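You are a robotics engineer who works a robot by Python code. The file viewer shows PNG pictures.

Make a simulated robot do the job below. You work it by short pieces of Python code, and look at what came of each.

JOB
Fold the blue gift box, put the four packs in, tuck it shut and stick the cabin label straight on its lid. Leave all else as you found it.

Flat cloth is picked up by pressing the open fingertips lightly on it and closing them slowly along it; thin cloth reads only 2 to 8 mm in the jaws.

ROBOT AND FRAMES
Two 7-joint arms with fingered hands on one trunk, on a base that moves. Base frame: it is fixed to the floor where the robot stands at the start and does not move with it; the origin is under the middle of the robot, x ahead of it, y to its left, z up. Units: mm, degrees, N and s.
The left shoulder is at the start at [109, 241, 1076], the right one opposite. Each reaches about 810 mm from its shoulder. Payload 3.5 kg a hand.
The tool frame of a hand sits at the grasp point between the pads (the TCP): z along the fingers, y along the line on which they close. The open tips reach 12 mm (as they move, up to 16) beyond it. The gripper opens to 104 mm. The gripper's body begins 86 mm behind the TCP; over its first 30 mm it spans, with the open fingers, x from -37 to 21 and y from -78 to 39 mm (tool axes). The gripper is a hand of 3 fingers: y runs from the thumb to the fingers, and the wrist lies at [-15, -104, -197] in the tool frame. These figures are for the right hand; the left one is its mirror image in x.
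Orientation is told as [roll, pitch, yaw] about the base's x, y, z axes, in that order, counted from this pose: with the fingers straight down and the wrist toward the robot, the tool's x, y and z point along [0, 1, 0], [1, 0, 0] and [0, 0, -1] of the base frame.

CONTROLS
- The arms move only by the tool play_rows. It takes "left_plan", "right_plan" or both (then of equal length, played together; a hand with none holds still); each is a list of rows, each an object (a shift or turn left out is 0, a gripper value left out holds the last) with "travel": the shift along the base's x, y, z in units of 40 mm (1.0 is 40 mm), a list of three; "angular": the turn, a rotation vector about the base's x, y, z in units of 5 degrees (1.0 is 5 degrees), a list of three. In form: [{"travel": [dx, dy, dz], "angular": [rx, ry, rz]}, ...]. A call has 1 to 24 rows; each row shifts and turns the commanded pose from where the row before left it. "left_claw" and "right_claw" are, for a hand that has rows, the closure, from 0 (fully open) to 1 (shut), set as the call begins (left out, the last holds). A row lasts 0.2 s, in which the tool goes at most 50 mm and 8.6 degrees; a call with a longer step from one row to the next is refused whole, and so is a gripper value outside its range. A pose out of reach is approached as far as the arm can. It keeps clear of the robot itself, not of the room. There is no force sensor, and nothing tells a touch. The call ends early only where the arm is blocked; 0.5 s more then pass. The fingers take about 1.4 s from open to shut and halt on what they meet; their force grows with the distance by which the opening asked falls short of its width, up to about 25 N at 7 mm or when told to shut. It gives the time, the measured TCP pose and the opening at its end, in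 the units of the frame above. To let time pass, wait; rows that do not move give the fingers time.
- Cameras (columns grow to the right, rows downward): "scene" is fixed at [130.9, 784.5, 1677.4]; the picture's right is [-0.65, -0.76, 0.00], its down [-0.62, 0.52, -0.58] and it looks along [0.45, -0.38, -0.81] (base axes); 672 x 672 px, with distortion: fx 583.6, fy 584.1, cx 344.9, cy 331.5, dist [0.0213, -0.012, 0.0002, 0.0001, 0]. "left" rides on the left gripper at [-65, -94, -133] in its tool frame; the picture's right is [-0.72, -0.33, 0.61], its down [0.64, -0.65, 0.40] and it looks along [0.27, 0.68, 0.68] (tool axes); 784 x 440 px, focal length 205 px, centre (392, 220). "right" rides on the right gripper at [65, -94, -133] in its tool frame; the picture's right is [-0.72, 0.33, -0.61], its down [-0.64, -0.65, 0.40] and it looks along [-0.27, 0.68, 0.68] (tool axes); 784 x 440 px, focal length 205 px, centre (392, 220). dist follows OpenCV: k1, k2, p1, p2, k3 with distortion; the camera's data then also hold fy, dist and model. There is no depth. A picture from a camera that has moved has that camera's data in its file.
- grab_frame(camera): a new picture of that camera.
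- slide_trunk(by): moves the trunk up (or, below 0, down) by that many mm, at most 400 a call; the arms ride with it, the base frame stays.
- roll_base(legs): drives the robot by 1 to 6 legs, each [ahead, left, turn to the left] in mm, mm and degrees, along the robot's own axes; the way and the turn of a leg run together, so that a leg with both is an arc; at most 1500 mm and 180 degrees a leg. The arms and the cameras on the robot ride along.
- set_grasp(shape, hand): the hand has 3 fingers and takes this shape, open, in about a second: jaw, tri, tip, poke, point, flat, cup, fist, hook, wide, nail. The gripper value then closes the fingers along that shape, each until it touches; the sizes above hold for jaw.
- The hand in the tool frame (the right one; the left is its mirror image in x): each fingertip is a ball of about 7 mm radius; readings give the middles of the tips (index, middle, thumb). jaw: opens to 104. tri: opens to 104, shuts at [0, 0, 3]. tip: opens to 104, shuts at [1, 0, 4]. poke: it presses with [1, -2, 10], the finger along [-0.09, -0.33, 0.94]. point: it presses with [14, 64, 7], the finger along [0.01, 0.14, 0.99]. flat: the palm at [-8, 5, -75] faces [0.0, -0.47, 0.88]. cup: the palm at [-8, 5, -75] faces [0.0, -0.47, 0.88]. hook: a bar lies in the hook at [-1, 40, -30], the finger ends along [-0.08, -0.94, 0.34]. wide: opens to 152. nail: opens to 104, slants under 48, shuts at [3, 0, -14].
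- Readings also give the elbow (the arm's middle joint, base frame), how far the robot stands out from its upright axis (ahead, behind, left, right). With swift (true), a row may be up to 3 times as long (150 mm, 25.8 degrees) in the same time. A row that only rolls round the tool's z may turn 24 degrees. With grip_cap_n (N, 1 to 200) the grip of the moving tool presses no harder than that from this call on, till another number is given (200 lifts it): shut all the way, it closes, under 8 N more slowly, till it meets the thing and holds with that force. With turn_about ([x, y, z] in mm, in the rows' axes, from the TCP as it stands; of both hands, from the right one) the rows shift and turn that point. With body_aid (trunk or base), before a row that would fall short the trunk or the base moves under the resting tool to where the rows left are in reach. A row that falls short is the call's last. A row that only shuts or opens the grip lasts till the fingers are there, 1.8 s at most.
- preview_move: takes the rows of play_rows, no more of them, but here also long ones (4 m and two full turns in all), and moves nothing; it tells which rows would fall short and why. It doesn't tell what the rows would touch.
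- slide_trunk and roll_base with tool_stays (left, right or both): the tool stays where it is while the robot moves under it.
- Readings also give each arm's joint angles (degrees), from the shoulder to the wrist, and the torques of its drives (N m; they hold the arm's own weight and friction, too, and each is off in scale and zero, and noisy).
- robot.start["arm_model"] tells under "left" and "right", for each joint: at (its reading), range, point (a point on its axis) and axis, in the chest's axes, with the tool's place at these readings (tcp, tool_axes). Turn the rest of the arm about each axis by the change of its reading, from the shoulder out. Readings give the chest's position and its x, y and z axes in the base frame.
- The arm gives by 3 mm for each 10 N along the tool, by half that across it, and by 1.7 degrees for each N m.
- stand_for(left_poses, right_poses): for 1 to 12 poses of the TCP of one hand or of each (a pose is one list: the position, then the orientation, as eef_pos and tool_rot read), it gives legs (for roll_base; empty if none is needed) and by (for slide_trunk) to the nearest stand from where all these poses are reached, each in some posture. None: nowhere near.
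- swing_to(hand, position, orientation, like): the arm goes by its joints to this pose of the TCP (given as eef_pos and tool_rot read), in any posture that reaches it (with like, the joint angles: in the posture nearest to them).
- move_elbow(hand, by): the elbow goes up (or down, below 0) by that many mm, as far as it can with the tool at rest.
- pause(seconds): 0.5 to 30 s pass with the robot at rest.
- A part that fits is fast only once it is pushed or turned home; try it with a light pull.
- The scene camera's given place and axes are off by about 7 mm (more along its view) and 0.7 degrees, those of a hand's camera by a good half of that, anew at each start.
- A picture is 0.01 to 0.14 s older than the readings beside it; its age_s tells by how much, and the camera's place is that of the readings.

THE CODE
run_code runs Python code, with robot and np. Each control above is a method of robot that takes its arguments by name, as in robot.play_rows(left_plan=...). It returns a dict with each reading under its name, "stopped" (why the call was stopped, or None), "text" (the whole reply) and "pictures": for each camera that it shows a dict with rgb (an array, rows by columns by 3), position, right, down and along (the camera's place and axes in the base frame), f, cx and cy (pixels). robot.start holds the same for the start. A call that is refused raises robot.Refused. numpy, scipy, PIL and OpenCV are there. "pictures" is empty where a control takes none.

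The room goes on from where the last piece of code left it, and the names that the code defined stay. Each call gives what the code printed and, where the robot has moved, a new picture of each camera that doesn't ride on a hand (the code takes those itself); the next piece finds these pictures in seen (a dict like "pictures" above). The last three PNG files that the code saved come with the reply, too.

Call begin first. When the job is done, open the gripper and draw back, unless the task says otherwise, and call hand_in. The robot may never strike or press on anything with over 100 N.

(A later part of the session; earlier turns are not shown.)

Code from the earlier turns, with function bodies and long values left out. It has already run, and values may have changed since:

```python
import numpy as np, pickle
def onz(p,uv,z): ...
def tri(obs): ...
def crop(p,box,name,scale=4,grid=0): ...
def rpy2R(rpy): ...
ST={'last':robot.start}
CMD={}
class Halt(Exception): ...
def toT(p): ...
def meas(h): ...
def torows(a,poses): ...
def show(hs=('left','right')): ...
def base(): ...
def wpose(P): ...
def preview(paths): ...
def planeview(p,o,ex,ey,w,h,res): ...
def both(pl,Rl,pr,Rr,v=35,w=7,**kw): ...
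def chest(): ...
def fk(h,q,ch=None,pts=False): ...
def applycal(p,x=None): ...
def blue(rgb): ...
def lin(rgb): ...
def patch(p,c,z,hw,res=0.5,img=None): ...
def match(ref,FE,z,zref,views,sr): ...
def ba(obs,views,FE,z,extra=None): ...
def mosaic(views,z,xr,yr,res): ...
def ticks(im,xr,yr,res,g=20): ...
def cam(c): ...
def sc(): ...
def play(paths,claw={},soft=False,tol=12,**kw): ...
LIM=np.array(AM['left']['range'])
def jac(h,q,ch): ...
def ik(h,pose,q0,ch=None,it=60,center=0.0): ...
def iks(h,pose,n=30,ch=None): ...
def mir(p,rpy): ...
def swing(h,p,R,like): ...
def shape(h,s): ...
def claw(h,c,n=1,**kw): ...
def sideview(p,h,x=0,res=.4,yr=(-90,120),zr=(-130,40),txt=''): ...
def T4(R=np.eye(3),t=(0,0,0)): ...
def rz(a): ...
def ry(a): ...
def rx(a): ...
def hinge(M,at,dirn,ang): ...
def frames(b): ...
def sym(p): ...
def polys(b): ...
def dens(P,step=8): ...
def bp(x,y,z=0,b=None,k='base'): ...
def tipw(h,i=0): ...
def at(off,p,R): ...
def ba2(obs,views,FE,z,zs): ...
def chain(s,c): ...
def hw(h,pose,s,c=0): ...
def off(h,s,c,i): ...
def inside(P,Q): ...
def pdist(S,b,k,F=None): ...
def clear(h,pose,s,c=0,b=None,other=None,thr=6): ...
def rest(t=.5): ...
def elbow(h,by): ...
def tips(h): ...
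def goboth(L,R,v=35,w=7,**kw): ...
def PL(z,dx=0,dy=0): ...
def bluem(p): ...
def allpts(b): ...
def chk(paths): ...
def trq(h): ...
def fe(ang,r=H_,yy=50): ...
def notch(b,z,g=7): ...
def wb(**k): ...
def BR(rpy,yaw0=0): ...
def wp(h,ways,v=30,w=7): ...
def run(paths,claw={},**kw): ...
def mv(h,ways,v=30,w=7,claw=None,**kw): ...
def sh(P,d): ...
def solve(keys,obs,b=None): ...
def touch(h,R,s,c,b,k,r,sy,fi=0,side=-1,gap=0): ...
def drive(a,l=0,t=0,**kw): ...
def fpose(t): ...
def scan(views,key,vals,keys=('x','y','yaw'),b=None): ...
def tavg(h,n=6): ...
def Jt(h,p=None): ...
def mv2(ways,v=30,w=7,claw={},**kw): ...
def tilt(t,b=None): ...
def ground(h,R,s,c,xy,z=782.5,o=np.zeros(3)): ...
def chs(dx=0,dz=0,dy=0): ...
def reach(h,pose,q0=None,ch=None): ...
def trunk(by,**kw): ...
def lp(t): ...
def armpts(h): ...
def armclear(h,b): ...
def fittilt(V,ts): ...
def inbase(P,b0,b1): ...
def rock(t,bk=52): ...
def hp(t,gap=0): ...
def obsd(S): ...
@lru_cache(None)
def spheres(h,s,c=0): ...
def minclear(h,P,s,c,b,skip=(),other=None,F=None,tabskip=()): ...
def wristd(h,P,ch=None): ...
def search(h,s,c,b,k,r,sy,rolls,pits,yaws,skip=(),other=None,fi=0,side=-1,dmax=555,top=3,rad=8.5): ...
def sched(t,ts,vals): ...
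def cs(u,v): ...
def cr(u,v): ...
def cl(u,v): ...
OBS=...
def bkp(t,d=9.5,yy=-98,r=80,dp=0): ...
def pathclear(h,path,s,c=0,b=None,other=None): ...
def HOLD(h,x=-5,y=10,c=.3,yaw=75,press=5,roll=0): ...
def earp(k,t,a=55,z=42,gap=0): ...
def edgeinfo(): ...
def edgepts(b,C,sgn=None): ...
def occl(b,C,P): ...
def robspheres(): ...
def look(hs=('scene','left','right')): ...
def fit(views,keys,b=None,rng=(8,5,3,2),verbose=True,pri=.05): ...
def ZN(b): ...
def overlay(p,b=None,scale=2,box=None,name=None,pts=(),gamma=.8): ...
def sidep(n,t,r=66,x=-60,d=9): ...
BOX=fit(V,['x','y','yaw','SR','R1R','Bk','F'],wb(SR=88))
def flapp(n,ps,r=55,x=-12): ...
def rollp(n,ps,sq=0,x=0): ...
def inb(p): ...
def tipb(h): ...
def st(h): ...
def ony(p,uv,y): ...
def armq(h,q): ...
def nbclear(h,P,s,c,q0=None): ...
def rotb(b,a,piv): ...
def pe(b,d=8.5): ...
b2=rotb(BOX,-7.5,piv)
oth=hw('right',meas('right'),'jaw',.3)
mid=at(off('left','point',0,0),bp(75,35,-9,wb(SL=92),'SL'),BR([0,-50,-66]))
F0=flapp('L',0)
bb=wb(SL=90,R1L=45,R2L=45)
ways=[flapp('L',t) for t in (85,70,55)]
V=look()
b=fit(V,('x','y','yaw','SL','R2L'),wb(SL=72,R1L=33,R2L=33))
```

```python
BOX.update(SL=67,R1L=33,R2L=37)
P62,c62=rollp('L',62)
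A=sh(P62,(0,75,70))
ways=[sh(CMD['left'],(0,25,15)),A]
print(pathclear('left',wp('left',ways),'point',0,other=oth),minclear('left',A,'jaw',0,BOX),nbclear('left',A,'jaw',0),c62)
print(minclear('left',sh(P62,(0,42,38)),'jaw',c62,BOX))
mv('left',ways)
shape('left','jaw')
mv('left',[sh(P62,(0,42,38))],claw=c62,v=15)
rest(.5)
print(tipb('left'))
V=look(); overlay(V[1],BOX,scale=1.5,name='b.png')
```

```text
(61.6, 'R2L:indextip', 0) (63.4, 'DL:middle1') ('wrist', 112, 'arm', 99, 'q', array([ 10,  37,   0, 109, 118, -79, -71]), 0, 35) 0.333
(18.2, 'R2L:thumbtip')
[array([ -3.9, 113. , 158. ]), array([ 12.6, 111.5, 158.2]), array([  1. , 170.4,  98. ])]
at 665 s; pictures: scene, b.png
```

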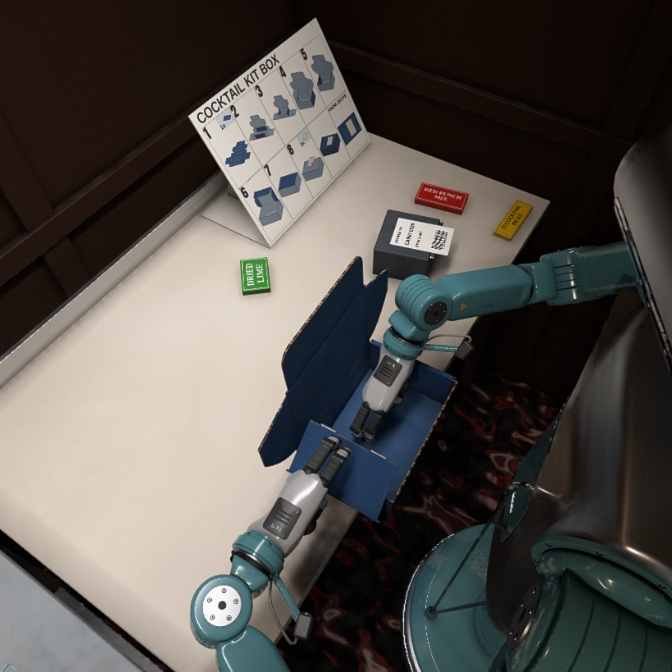

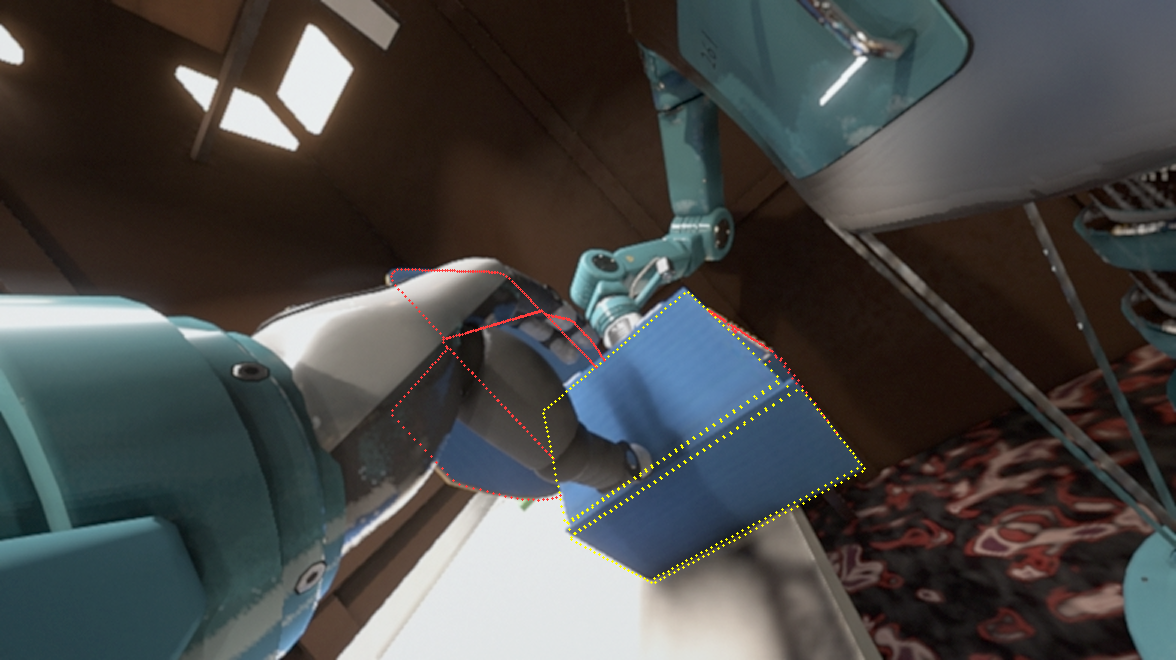

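```python
mv('left',[sh(P62,(0,40,22)),sh(P62,(0,32,10)),P62],v=8)
print(tipb('left'))
for ps in (72,82,92,102,112,122,132):
    P,c=rollp('L',ps); mv('left',[P],v=10,w=5,claw=c)
st('left')
V=look(); b=fit(V,('x','y','yaw','SL','R2L'),wb(SL=90,R1L=65,R2L=63))
overlay(V[0],b,scale=2.5,box=(140,230,480,672),name='a.png')
overlay(V[2],b,scale=1.5,name='c.png')
```

```text
[array([ -6.5,  72.3, 120.4]), array([ 10.3,  72. , 119.4]), array([ -1.2, 131.8,  60.1])]
45.4 [array([-5.6, 67.7, 52.7]), array([11.3, 67.6, 53.9]), array([  0.5, 127.6,  45.9])] [ 0.1  0.8 -1.6]
x=538.6(0.1) y=302.4(0.0) yaw=2.1(0.0) SL=91.8(0.2) R2L=92.2(0.9) n [295, 231, 170] med 0.83
at 673 s; pictures: scene, a.png, c.png
```

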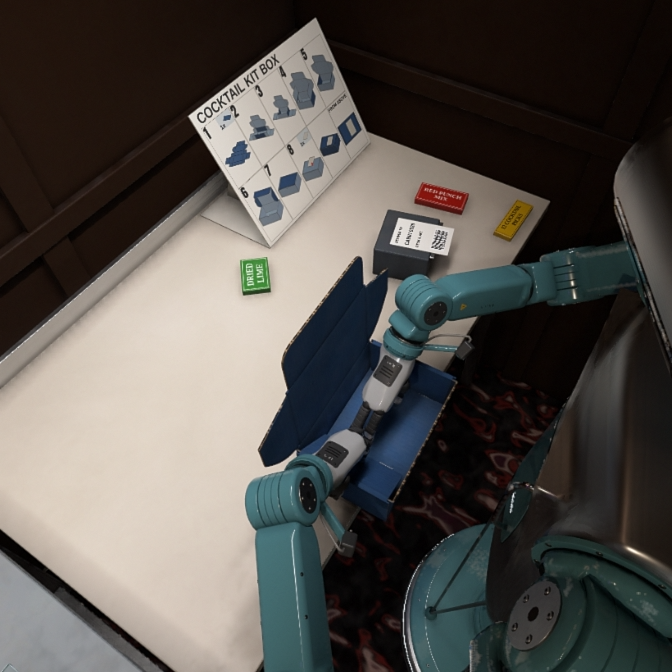

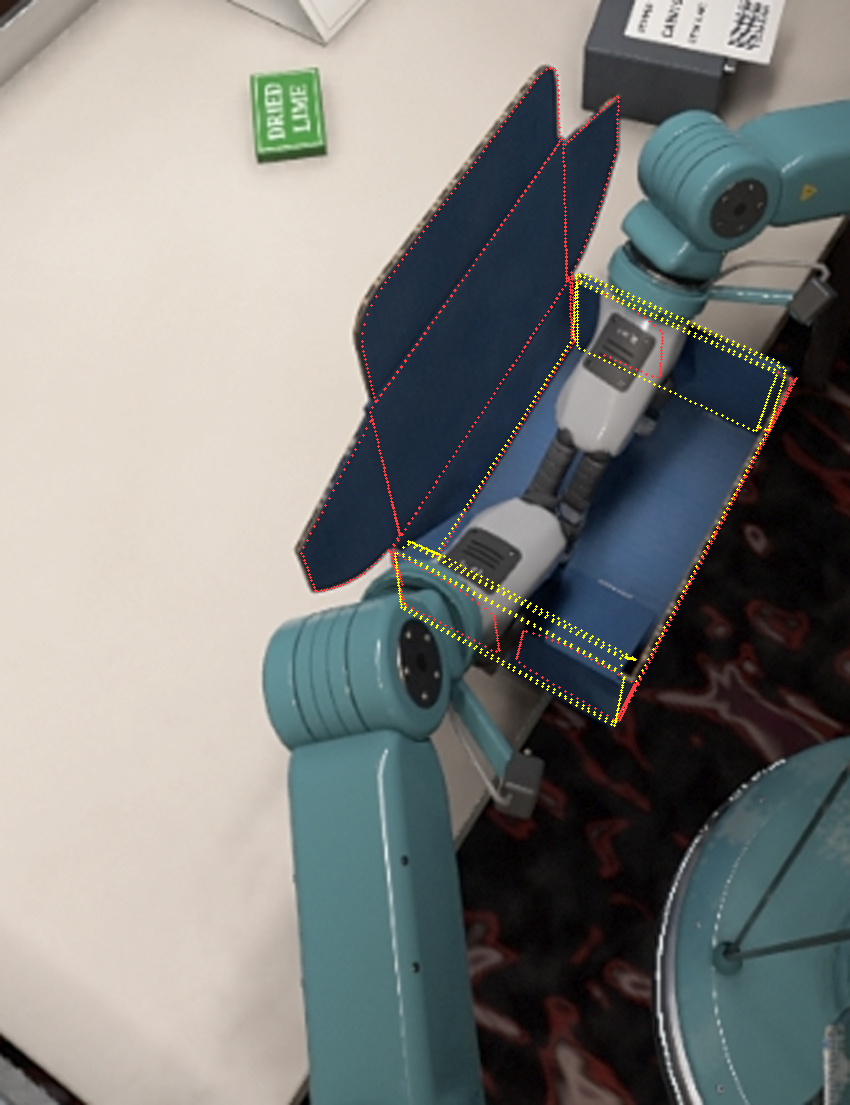

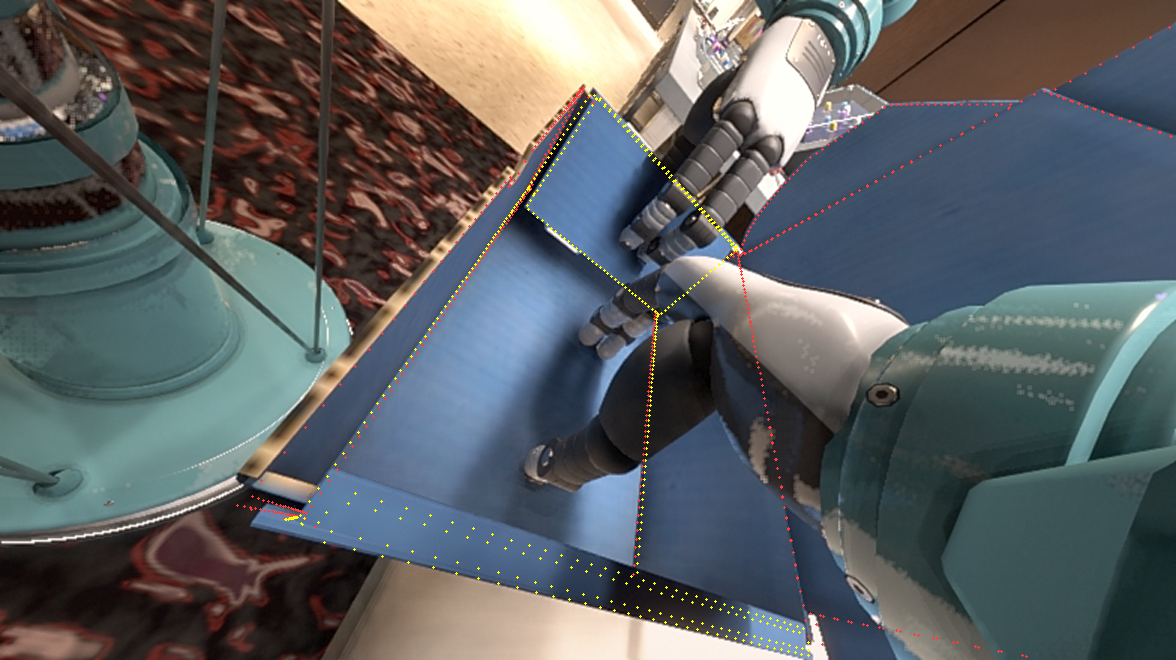

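```python
for ps in (141,150,158,166):
    P,c=rollp('L',ps); mv('left',[P],v=8,w=4,claw=c); st('left')
M=meas('left')
mv('left',[(M[0],CMD['left'][1])],v=4)
claw('left',1); rest(.8); st('left'); show()
V=look()
overlay(V[2],wb(SL=90,R1L=90,R2L=90),scale=4,box=(330,40,530,240),name='c.png')
```

```text
41.4 [array([-4.3, 75.5, 47.8]), array([12.5, 73.4, 47.3]), array([  0.8, 129.4,  44.4])] [ 0.9  1.8 -0.4]
35.5 [array([-6.5, 81.1, 42.3]), array([11.5, 79.3, 42.3]), array([  0.3, 128.7,  43. ])] [-0.2  1.3 -0.3]
27.7 [array([-5.3, 89.1, 37.8]), array([11.3, 88. , 38.1]), array([  0.3, 125.5,  39.8])] [0.6 1.2 0.1]
24.3 [array([-5.7, 92. , 34.4]), array([11.3, 90.6, 33.2]), array([  0.9, 125.5,  38.3])] [ 0.5 -0.   0.8]
19.0 [array([-4.1, 97.5, 33.4]), array([11.2, 96.6, 32.1]), array([  0.9, 124.9,  36.2])] [-0.1  1.7 -1.8]
left pos [534.7 413.7 817.7] rpy [  0.1   4.  -87.8] err [-0.1  1.7 -1.8] [ 0.1 -0.1  0.1] open 19.0 q [ 37  37 -48 116  65 -76 -32] elb [373. 720. 973.]
right pos [545.2 272.6 794. ] rpy [-0.2 -0.4 82.6] err [0.9 0.  5.5] [ 0.4 -0.3  0.1] open 72.6 q [  33   28  -49  111 -125   71  152] elb [372. -50. 944.]
at 683 s; pictures: scene, c.png
```

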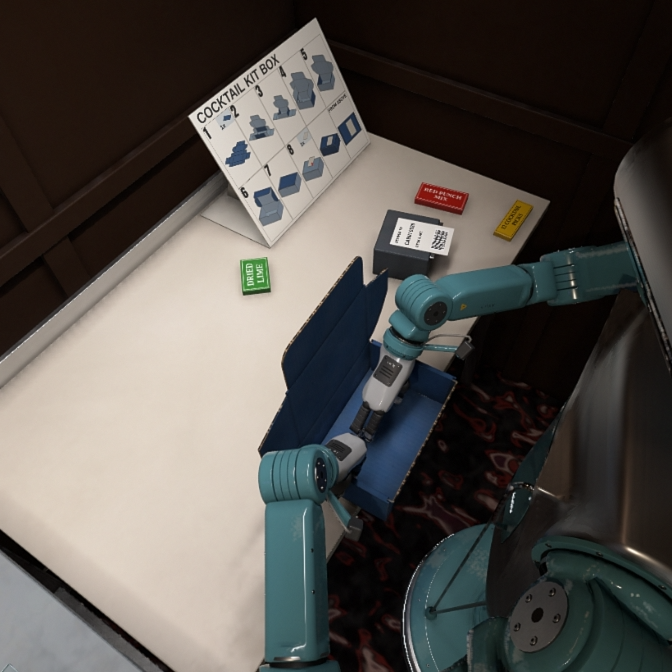

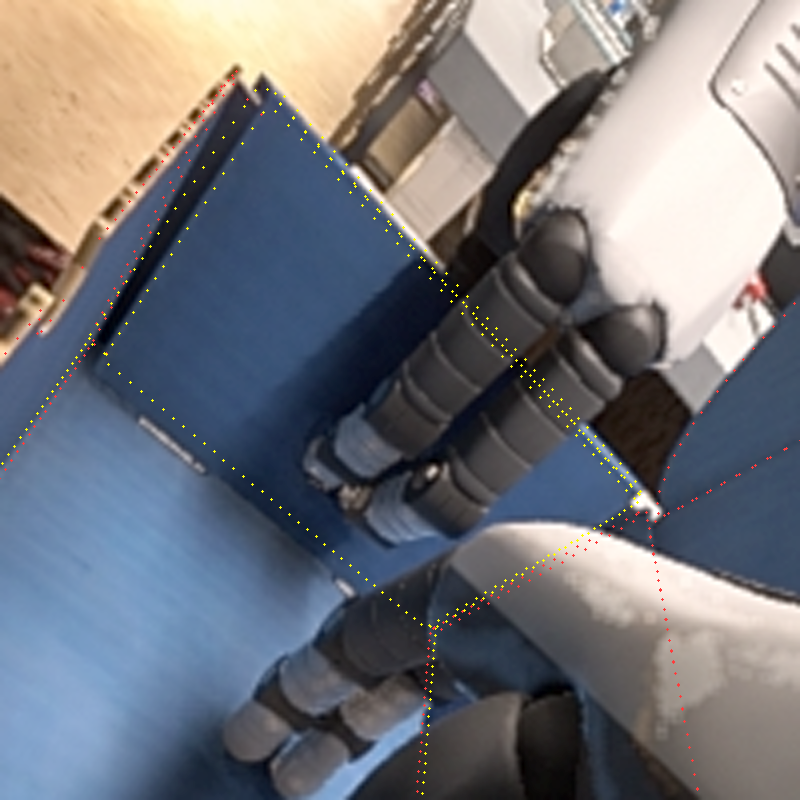

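```python
for i in range(3):
    mv('left',[sh(CMD['left'],(0,0,1.3))],v=3); rest(.6); st('left')
    if ST['last']['left_opening']<11.5: break
show()
V=look()
overlay(V[2],wb(SL=90,R1L=90,R2L=90),scale=4,box=(330,40,530,240),name='c.png')
```

```text
16.6 [array([-5. , 99.5, 35.4]), array([11.7, 99.1, 34.6]), array([  0.4, 123.4,  37.4])] [-0.3  3.1 -2.2]
11.2 [array([ -3.8, 103.2,  34.5]), array([ 12.7, 101.3,  35.7]), array([  0.3, 121.1,  38.1])] [ 0.7  3.5 -3.2]
left pos [535.5 415.4 818.9] rpy [  0.    4.1 -87.6] err [ 0.7  3.5 -3.2] [0.2 0.  0.3] open 11.2 q [ 37  37 -48 116  65 -76 -32] elb [371. 720. 976.]
right pos [545.  271.8 793.8] rpy [-0.2 -0.5 82.5] err [ 0.7 -0.8  5.3] [ 0.5 -0.3 -0. ] open 72.4 q [  33   28  -49  111 -125   71  151] elb [373. -50. 942.]
at 688 s; pictures: scene, c.png
```

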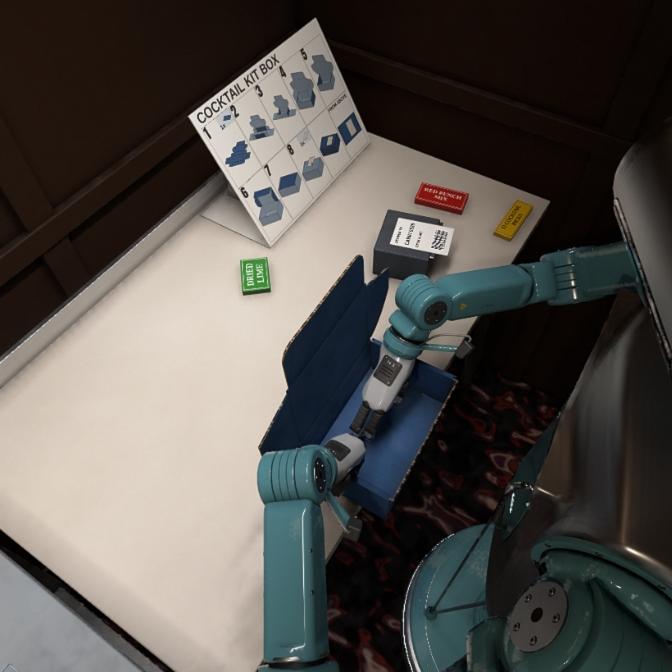

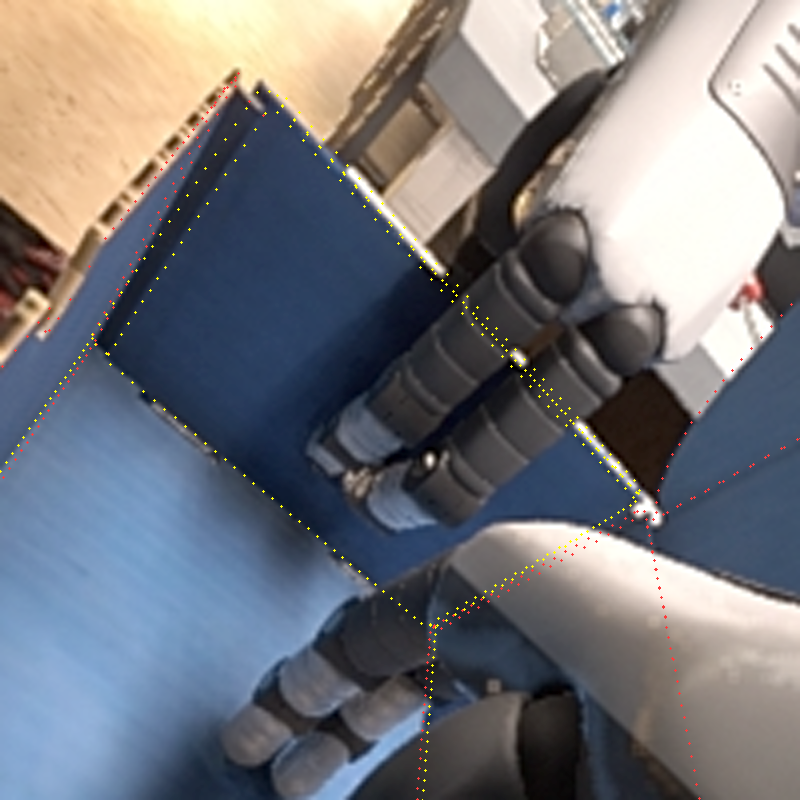

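```python
M=meas('left')
mv('left',[(M[0]+[0,0,-1],CMD['left'][1])],v=3); rest(2); st('left')
claw('left',.6); rest(1)
mv('left',[sh(CMD['left'],(0,0,80))],v=20); rest(2)
BOX.update(SL=90,R1L=90,R2L=90)
V=look(); b=fit(V,('x','y','yaw','F','Bk','Ld','SL','R2L'),BOX)
overlay(V[2],{},scale=4,box=(330,40,530,240),name='c.png')
overlay(V[0],b,scale=3,box=(220,240,480,540),name='a.png')
overlay(V[1],b,scale=1.5,name='b.png')
```

```text
10.6 [array([ -4.9, 103.6,  35.2]), array([ 10.7, 103.6,  34.3]), array([ -1.3, 122.4,  37.3])] [-1.7  1.3  0.2]
x=535.4(0.2) y=301.2(0.2) yaw=1.2(0.0) F=87.6(0.1) Bk=86.6(0.3) Ld=-0.0(0.4) SL=88.7(0.3) R2L=60.0(1.4) n [215, 247, 192] med 0.67
at 697 s; pictures: scene, c.png, a.png, b.png
```

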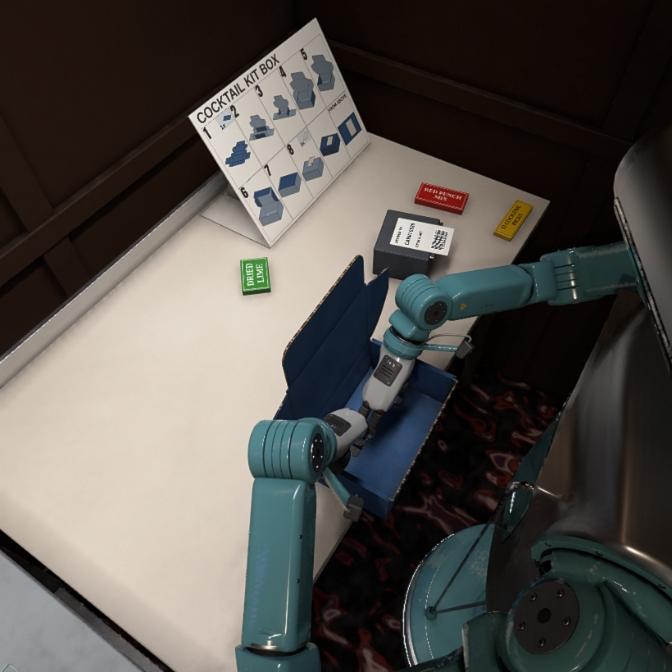

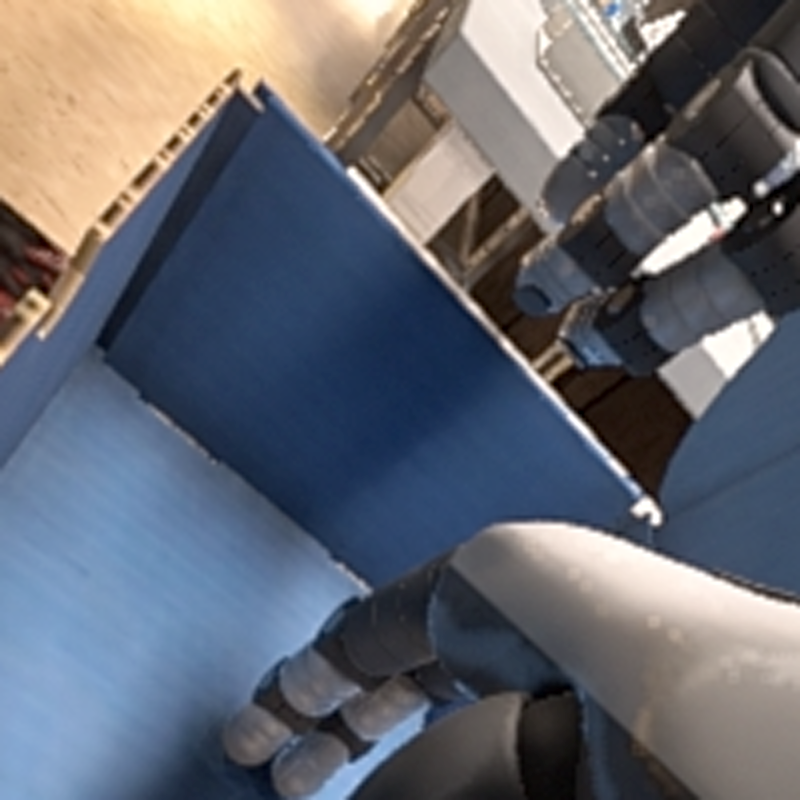

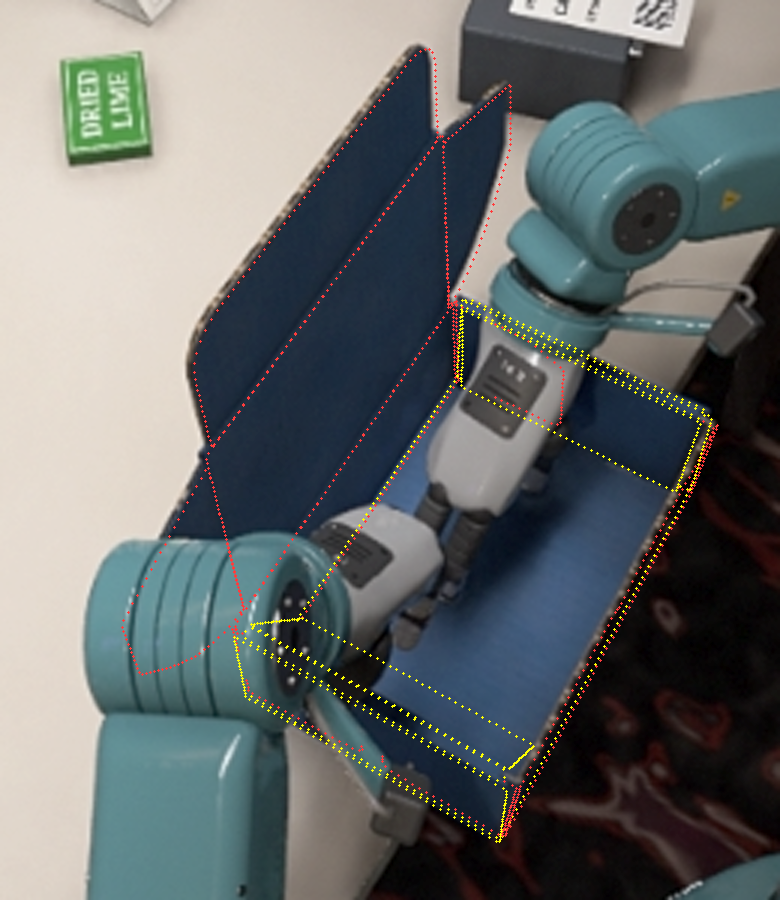

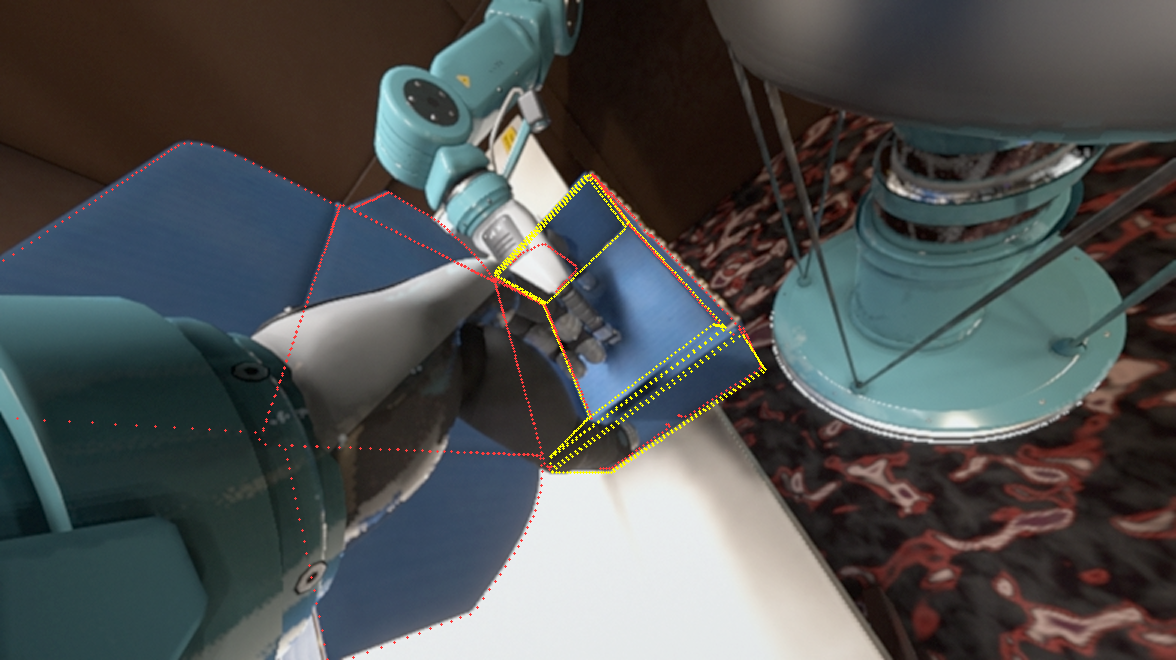

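```python
BOX.update(x=538.3,y=301.5,yaw=1.8,F=85.5,Bk=87.3,Ld=0)
GL=(bp(-5,115,54),BR([0,0,-90])); GR=(bp(-5,-115,54),BR([0,0,90]))
mv('left',[sh(GL,(0,0,55)),GL],v=20)
claw('left',1,grip_cap_n=10); rest(.3)
P=CMD['right']
ways=[sh(P,(0,0,20)),sh(P,(0,0,118)),sh(GR,(0,0,70))]
print(pathclear('right',wp('right',ways)[1:],'jaw',.3,other=hw('left',GL,'jaw',1)))
mv('right',ways); claw('right',.6); mv('right',[GR],v=20)
claw('right',1,grip_cap_n=10); rest(.3)
print(tipb('left'),tipb('right'))
b2=dict(BOX,x=596,y=301.5,yaw=0)
mv2([((bp(-5,115,54.5,b2),rpy2R([0,0,-90])),(bp(-5,-115,54.5,b2),rpy2R([0,0,90])))],v=10)
rest(.5); show()
play({'left':[CMD['left']],'right':[CMD['right']]},{'left':.6,'right':.6},grip_cap_n=200)
mv2([(sh(CMD['left'],(0,0,65)),sh(CMD['right'],(0,0,65))),(sh(CMD['left'],(-50,70,110)),sh(CMD['right'],(-50,-70,110)))],v=25)
V=look(); b=fit(V,('x','y','yaw','F','Bk','Ld'),b2)
overlay(V[0],b,scale=3,box=(220,200,480,540),name='a.png')
overlay(V[1],b,scale=1.5,name='b.png')
overlay(V[2],b,scale=1.5,name='c.png')
```

```text
Traceback (most recent call last):
  File "code108", line 4, in <module>
    claw('left',1,grip_cap_n=10); rest(.3)
                                  ~~~~^^^^
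  File "code20", line 25, in rest
    def rest(t=.5): return upd(robot.pause(seconds=t))
                               ~~~~~~~~~~~^^^^^^^^^^^
Refused: 0.3 is not a number from 0.5 to 30
at 701 s; pictures: scene
```

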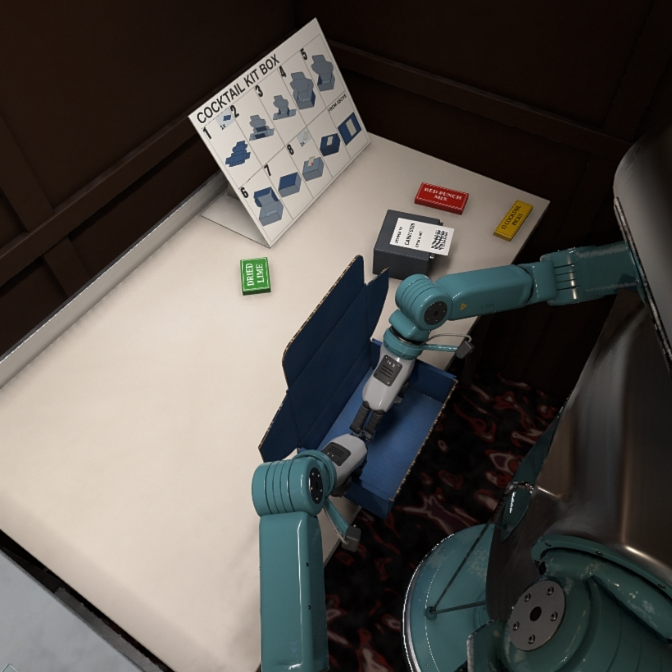

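```python
P=CMD['right']
ways=[sh(P,(0,0,20)),sh(P,(0,0,118)),sh(GR,(0,0,70))]
print(pathclear('right',wp('right',ways)[1:],'jaw',.3,other=hw('left',GL,'jaw',1)))
mv('right',ways); claw('right',.6); mv('right',[GR],v=20)
claw('right',1,grip_cap_n=10); rest(.5)
print(tipb('left'),tipb('right'))
b2=dict(BOX,x=596,y=301.5,yaw=0)
mv2([((bp(-5,115,54.5,b2),rpy2R([0,0,-90])),(bp(-5,-115,54.5,b2),rpy2R([0,0,90])))],v=10)
rest(.5); show()
play({'left':[CMD['left']],'right':[CMD['right']]},{'left':.6,'right':.6},grip_cap_n=200)
L,R=CMD['left'],CMD['right']
mv2([(sh(L,(0,0,65)),sh(R,(0,0,65))),(sh(L,(-50,70,110)),sh(R,(-50,-70,110)))],v=25)
V=look(); b=fit(V,('x','y','yaw','F','Bk','Ld'),b2)
overlay(V[0],b,scale=3,box=(220,200,480,540),name='a.png')
overlay(V[1],b,scale=1.5,name='b.png')
overlay(V[2],b,scale=1.5,name='c.png')
```

```text
(27.4, 'R2R:thumb2', 0)
[array([ -9.9, 105.3,  49.4]), array([  6. , 104.8,  49.3]), array([ -4.4, 125.5,  49.8])] [array([ -10.7, -105.6,   49.7]), array([   5.6, -105.6,   49.8]), array([  -4.1, -124.9,   50.6])]
left pos [592.2 418.3 834.1] rpy [  0.1   0.  -90.1] err [ 1.2  1.8 -0.8] [-0.  -0.1 -0.1] open 4.7 q [ 43  34 -45 104  74 -76 -44] elb [402. 709. 982.]
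right pos [592.3 187.3 834.7] rpy [-0.  -0.2 90.3] err [ 1.3  0.8 -0.2] [0.2 0.  0.3] open 5.3 q [  39   35  -40  105 -105   79  133] elb [391. -86. 978.]
x=596.6(0.2) y=301.6(0.2) yaw=-0.7(0.0) F=83.7(0.2) Bk=87.1(0.2) Ld=0.5(0.3) n [529, 225, 220] med 0.61
at 714 s; pictures: scene, a.png, b.png, c.png
```

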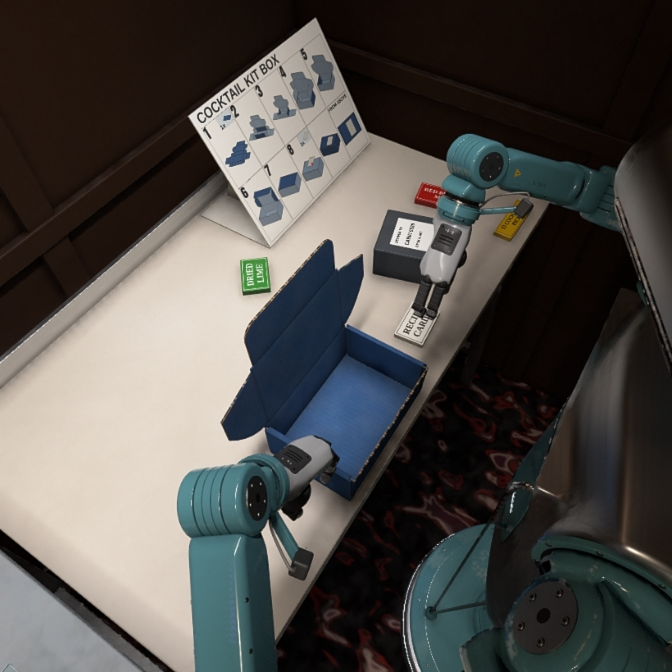

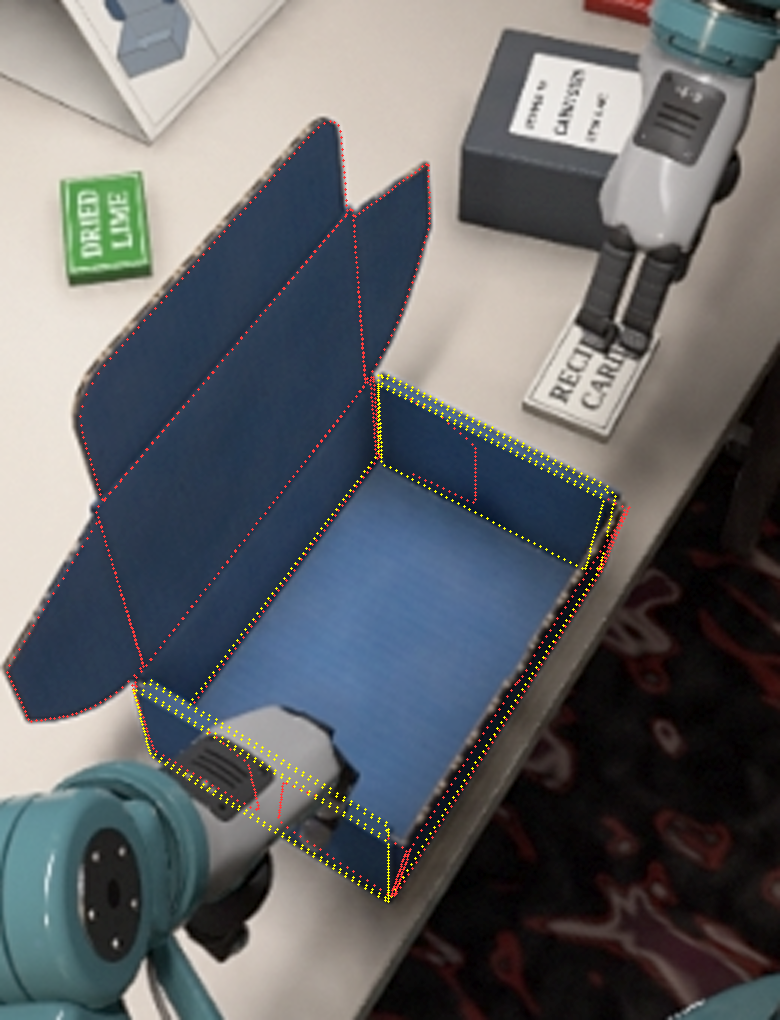

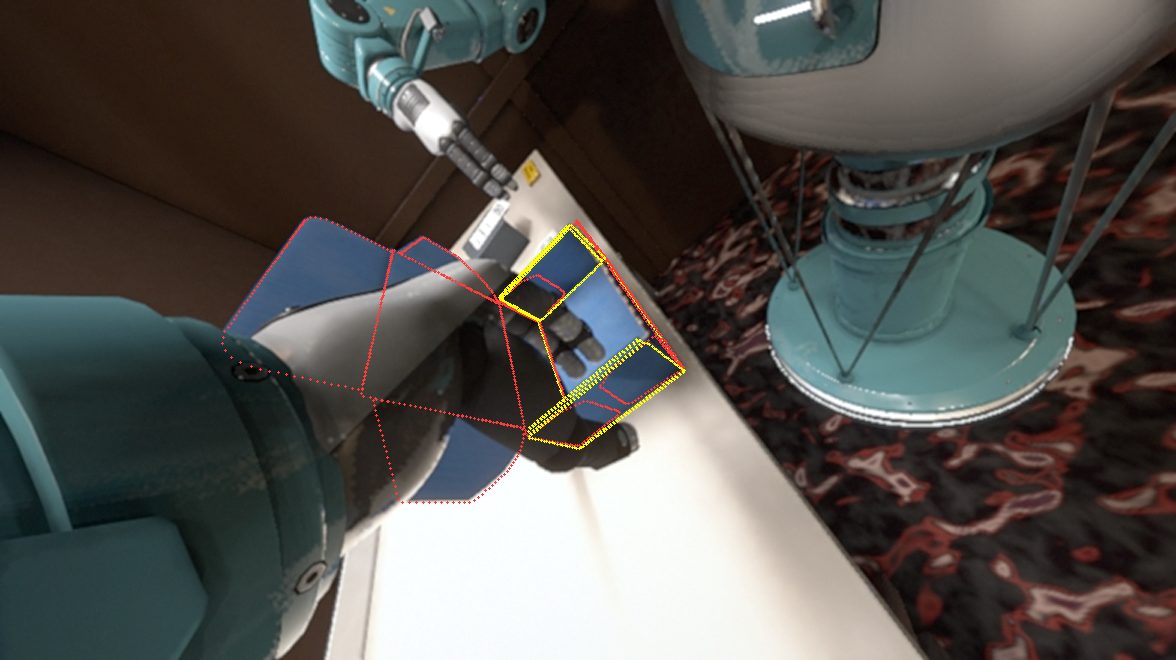

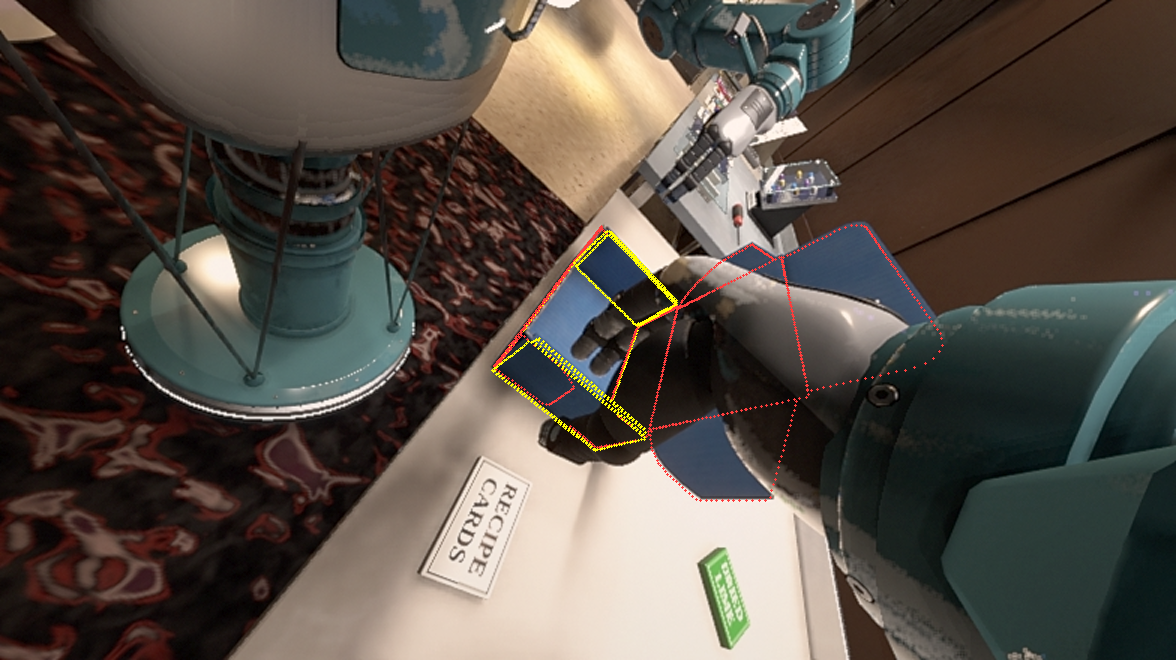

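```python
BOX.update(b); BOX['F']=85
crop(V[0],(230,245,290,305),'a.png',scale=14,grid=5)
crop(V[2],(450,355,520,440),'b.png',scale=11,grid=5)
crop(V[2],(270,295,370,410),'c.png',scale=8,grid=10)
```

```text
at 714 s; pictures: a.png, b.png, c.png
```

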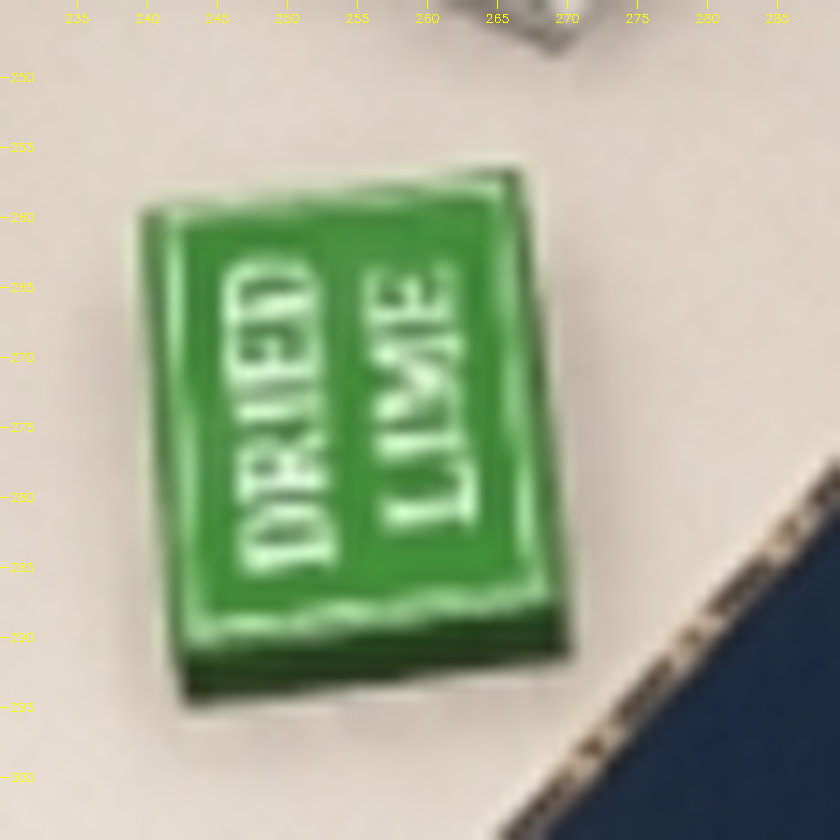

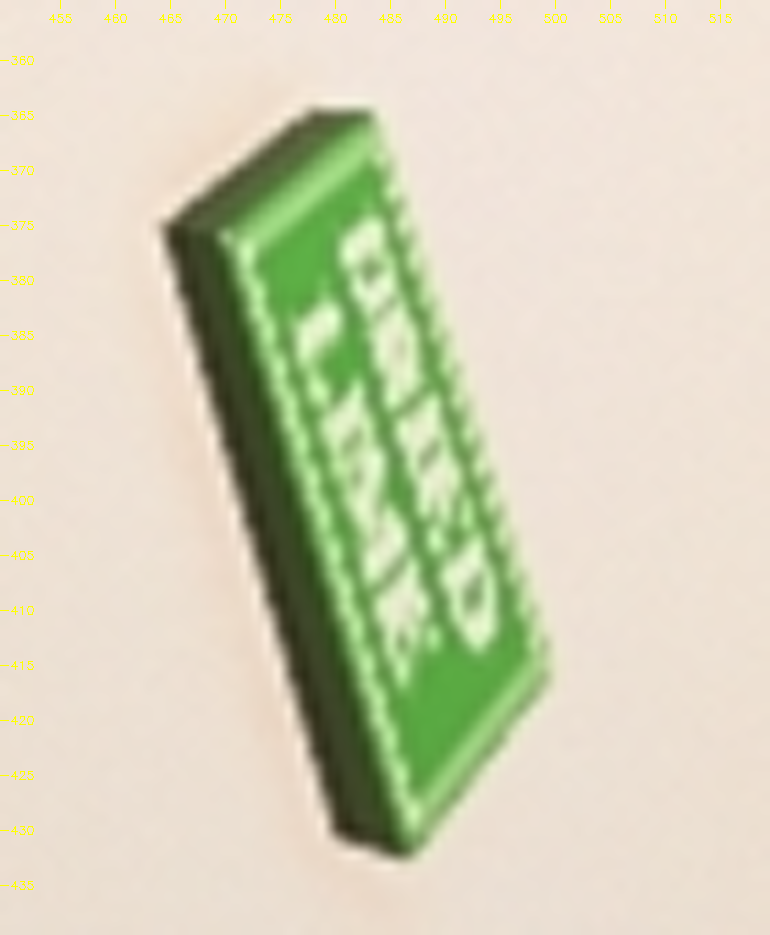

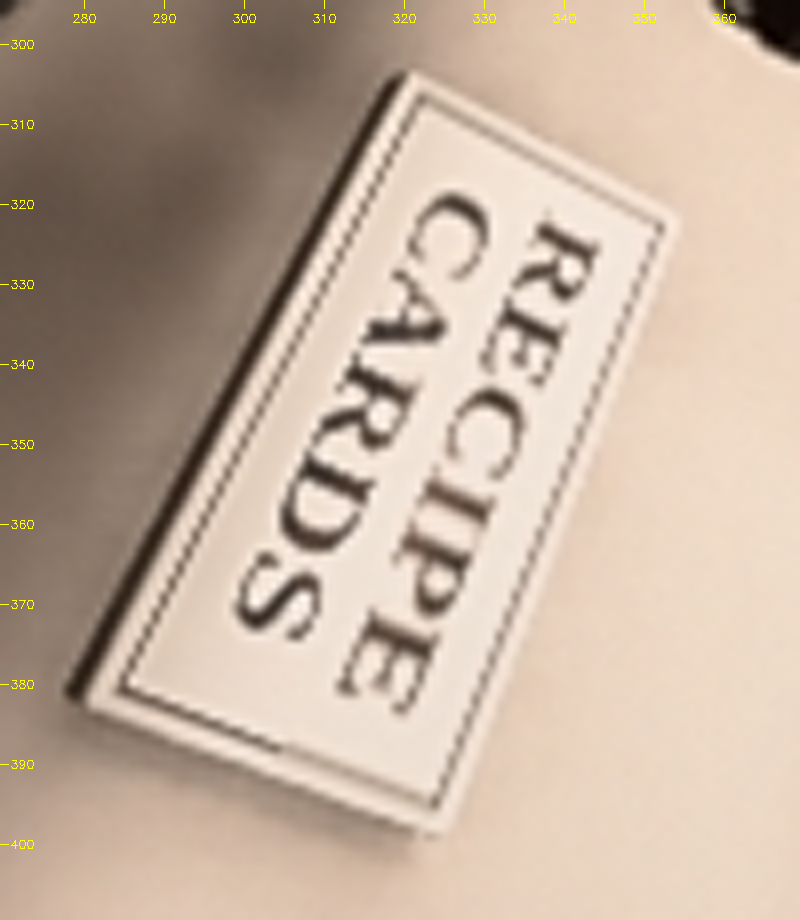

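```python
sc=[(239.5,259.3),(266.6,256.6),(269.8,287.4),(242,290.7)]
rc=[(499.5,415.7),(486.8,432.6),(469.2,375.7),(483.3,364.7)]
C=[]
for a,b_ in zip(sc,rc):
    X,e=tri([(V[0],a),(V[2],b_)]); C.append(X); print(X,e)
C=np.array(C); print(C.mean(0),[np.linalg.norm(C[i]-C[(i+1)%4]) for i in range(4)],np.degrees(np.arctan2(*(C[0]+C[3]-C[1]-C[2])[1::-1])))
print(onz(V[0],(242.7,295),779.3),onz(V[0],(270.3,291.5),779.3),onz(V[2],(464.3,375),779.3),onz(V[2],(479.8,430.5),779.3))
D=np.array([onz(V[2],uv,791.3) for uv in ((320.8,303.2),(354.8,322),(324.8,399.7),(280.3,382.3))]); print(D,D.mean(0),[np.linalg.norm(D[i]-D[(i+1)%4]) for i in range(4)],np.degrees(np.arctan2(*(D[1]+D[2]-D[0]-D[3])[1::-1])))
print(base(),chest())
for n,P in (('cards',(np.array([585.5,63.5,790]),rpy2R([0,0,5]))),('red',(np.array([702,-276,790]),rpy2R([0,0,-77]))),('yel',(np.array([537,-296,790]),rpy2R([0,0,-2]))),('lime',(np.array([925,135,790]),rpy2R([0,0,40])))):
    print(n,round(wristd('right',P)),reach('right',P))
```

```text
[972.8 112.2 792.5] [0.1, 0.1]
[929.4  77.4 793.7] [0.7, 0.7]
[875.2 141.1 792.6] [0.3, 0.3]
[917.1 176.6 793.2] [0.1, 0.1]
[923.6 126.8 793. ] [np.float64(55.686523371147615), np.float64(83.6263015427593), np.float64(54.911584375831694), np.float64(85.09793931521594)] 39.52892454115317
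[917.7 176.8 779.3] [876.1 140.8 779.3] [878.  142.2 779.3] [931.8  77.1 779.3]
[[553.9 104.4 791.3]
 [611.8 108.5 791.3]
 [618.1  20.7 791.3]
 [561.2  17.1 791.3]] [586.2  62.7 791.3] [np.float64(58.009699564748836), np.float64(87.96198433062479), np.float64(57.01420166407604), np.float64(87.63013012648338)] 3.8413887983521833
(array([168.9, 310.4]), 0.29999999999999716) (array([ 218.1,  313. , 1189.3]), array([[ 1. , -0. ,  0.1],
       [ 0. ,  1. ,  0. ],
       [-0.1,  0. ,  1. ]]))
cards 317 q[   0    3    5  126 -164   81  172] e36 m0
red 532 q[  52  -10   61  102 -164   66  172] e326 m0
yel 471 q[  -7   42   38   84 -118   65  147] e0 m25
lime 648 q[ 76   0 -52   3 -99  46 124] e92 m1
at 714 s; pictures: none, as the robot has not moved
```

```python
print([j['range'] for j in robot.start['arm_model']['right']['joints']] if 'joints' in robot.start['arm_model']['right'] else robot.start['arm_model']['right'].keys())
def elb(h,q): 
    t,R,P,A=fk(h,q,pts=True); return P[3].round()
PK={'cards':(586,63,4.3,57.5,12),'red':(702,-276,-77,58,16),'yel':(537,-296,-2,38,11),'lime':(923.6,126.8,39.5,55.3,13.7)}
q0=[10,20,0,100,20,-70,-10]
for n,(x,y,ya,w,hh) in PK.items():
    P=(np.array([x,y,790.]),rpy2R([0,0,ya])); q,e,m,_=ik('right',P,q0,None,center=1); print(n,q.round(),round(e),round(m),elb('right',q))
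for ya in (90,0,-90):
  for y in (-42,42):
    P=(bp(7,y,12),BR([0,0,ya])); q,e,m,_=ik('right',P,q0,None,center=1); print(ya,y,q.round(),round(e),round(m),elb('right',q),round(wristd('right',P)),clear('right',P,'jaw',.4,thr=15))
```

```text
dict_keys(['at', 'range', 'point', 'axis', 'slides', 'tcp', 'tool_axes'])
cards [  6.  42. -22. 126.  17. -71.  36.] 0 18 [ 257. -121.  954.]
red [ 44.  17.  28.  60. -30. -72.  46.] 0 40 [428. -28. 972.]
yel [-10.  44.  36.  84.  65. -62. -32.] 0 53 [ 200. -151.  986.]
lime [ 71.   3. -25.  17.  46. -51. -47.] 71 15 [ 520.   69. 1074.]
90 -42 [ 51.  30. -62.  95.  74. -63. -40.] 0 49 [435. -58. 996.] 434 base:middletip/0.0 DR:wrist/13.7 table:middletip/2.1
90 42 [ 55.  18. -68.  88.  69. -61. -33.] 0 41 [463.   6. 993.] 459 base:middletip/0.0 Ld:wrist/13.7 BL:middle1/9.5 SL:middle1/12.4 R2L:middle1/5.9 table:middletip/2.1
0 -42 [ 21.   9. -45. 113. -11. -90.  46.] 0 25 [328.  44. 898.] 369 base:middletip/0.0 Bk:middle1/8.6 table:middletip/2.1
0 42 [ 31.   1. -57. 100. -12. -92.  57.] 0 23 [369.  94. 914.] 416 base:middletip/0.0 Bk:middle1/8.6 table:middletip/2.1
-90 -42 [  28.  -23.  -24.   75.  -52. -115.  106.] 44 0 [355. 202. 938.] 496 base:middletip/0.0 Ld:cam/-17.7 FR:middle1/11.2 BR:middle1/13.3 SR:middle1/12.4 R2R:middle1/5.9 table:middletip/2.1
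-90 42 [  43.  -23.  -40.   51.  -24. -115.  130.] 66 0 [413. 208. 979.] 551 base:middletip/0.0 Ld:cam/10.2 DL:cam/-17.7 table:middletip/2.1
at 714 s; pictures: none, as the robot has not moved
```

```python
print(LIM.T)
OBS['wall']=((600,-470,1200),(900,50,1200),0)
OBS['card']=((1040,-162,930),(75,215,160),0)
OBS['lime']=((923.6,126.8,786),(28,43,7),39.5)
def swingsim(h,qa,qb,s,c,b=None):
    b=BOX if b is None else b; out=[]
    for u in np.linspace(0,1,13):
        q=np.array(qa)*(1-u)+np.array(qb)*u; p,R=fk(h,q)[:2]
        out.append((np.round(p).astype(int).tolist(),minclear(h,(p,R),s,c,b),round(obsd(armq(h,q)).min())))
    return out
P1=(np.array([520,-30,960.]),rpy2R([0,0,70])); P2=(np.array([560,-20,960.]),rpy2R([0,0,5]))
qa=ik('right',P1,ST['last']['right_joint angles'],None,center=1); print(qa[:3],elb('right',qa[0]),wristd('right',P1))
qb=ik('right',P2,q0,None,center=1); print(qb[:3],elb('right',qb[0]),wristd('right',P2))
for r in swingsim('right',qa[0],qb[0],'jaw',.6): print(r)
show()
```

```text
[[ -66.  -23. -147.    2. -164. -115. -172.]
 [ 170.  147.  147.  144.  164.  115.  172.]]
(array([-19.6,  76.5,  30. , 121.9, -72.7,  71.7, 132.3]), np.float64(1.3996058223850448e-05), 22.09450568310355) [ 236. -224. 1125.] 332.4378443050152
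(array([-11.7,  76.9,  18.4, 140.8,  56. , -70.6,  43.5]), np.float64(2.4183619849816144e-05), 3.150256670863712) [ 245. -223. 1121.] 249.73739433283927
([520, -30, 960], (118.4, 'table:middletip'), 138)
([542, 20, 993], (131.2, 'DR:middle2'), 138)
([563, 57, 1034], (119.3, 'DR:middletip'), 138)
([585, 78, 1078], (127.6, 'Tk:middletip'), 138)
([608, 83, 1115], (125.0, 'Tk:indextip'), 138)
([632, 74, 1142], (136.8, 'Tk:indextip'), 138)
([654, 57, 1152], (154.2, 'Tk:indextip'), 138)
([671, 35, 1144], (158.1, 'DR:thumbtip'), 138)
([678, 13, 1119], (151.2, 'DR:thumbtip'), 138)
([672, -4, 1082], (142.3, 'DR:thumbtip'), 139)
([651, -14, 1038], (136.7, 'DR:indextip'), 139)
([613, -19, 995], (127.4, 'table:thumbtip'), 139)
([560, -20, 960], (97.9, 'table:middletip'), 139)
left pos [541.3 488.9 943.3] rpy [  0.2   0.  -90.1] err [ 0.3  2.4 -1.6] [-0.  -0.2 -0.1] open 40.1 q [ 44  51 -32 124  90 -84 -35] elb [ 371.  777. 1037.]
right pos [541.4 116.9 944.9] rpy [ 0.  -0.1 90.3] err [0.4 0.4 0. ] [0.1 0.  0.3] open 40.4 q [ 39  52 -26 123 -88  87 142] elb [ 364. -157. 1031.]
at 714 s; pictures: none, as the robot has not moved
```

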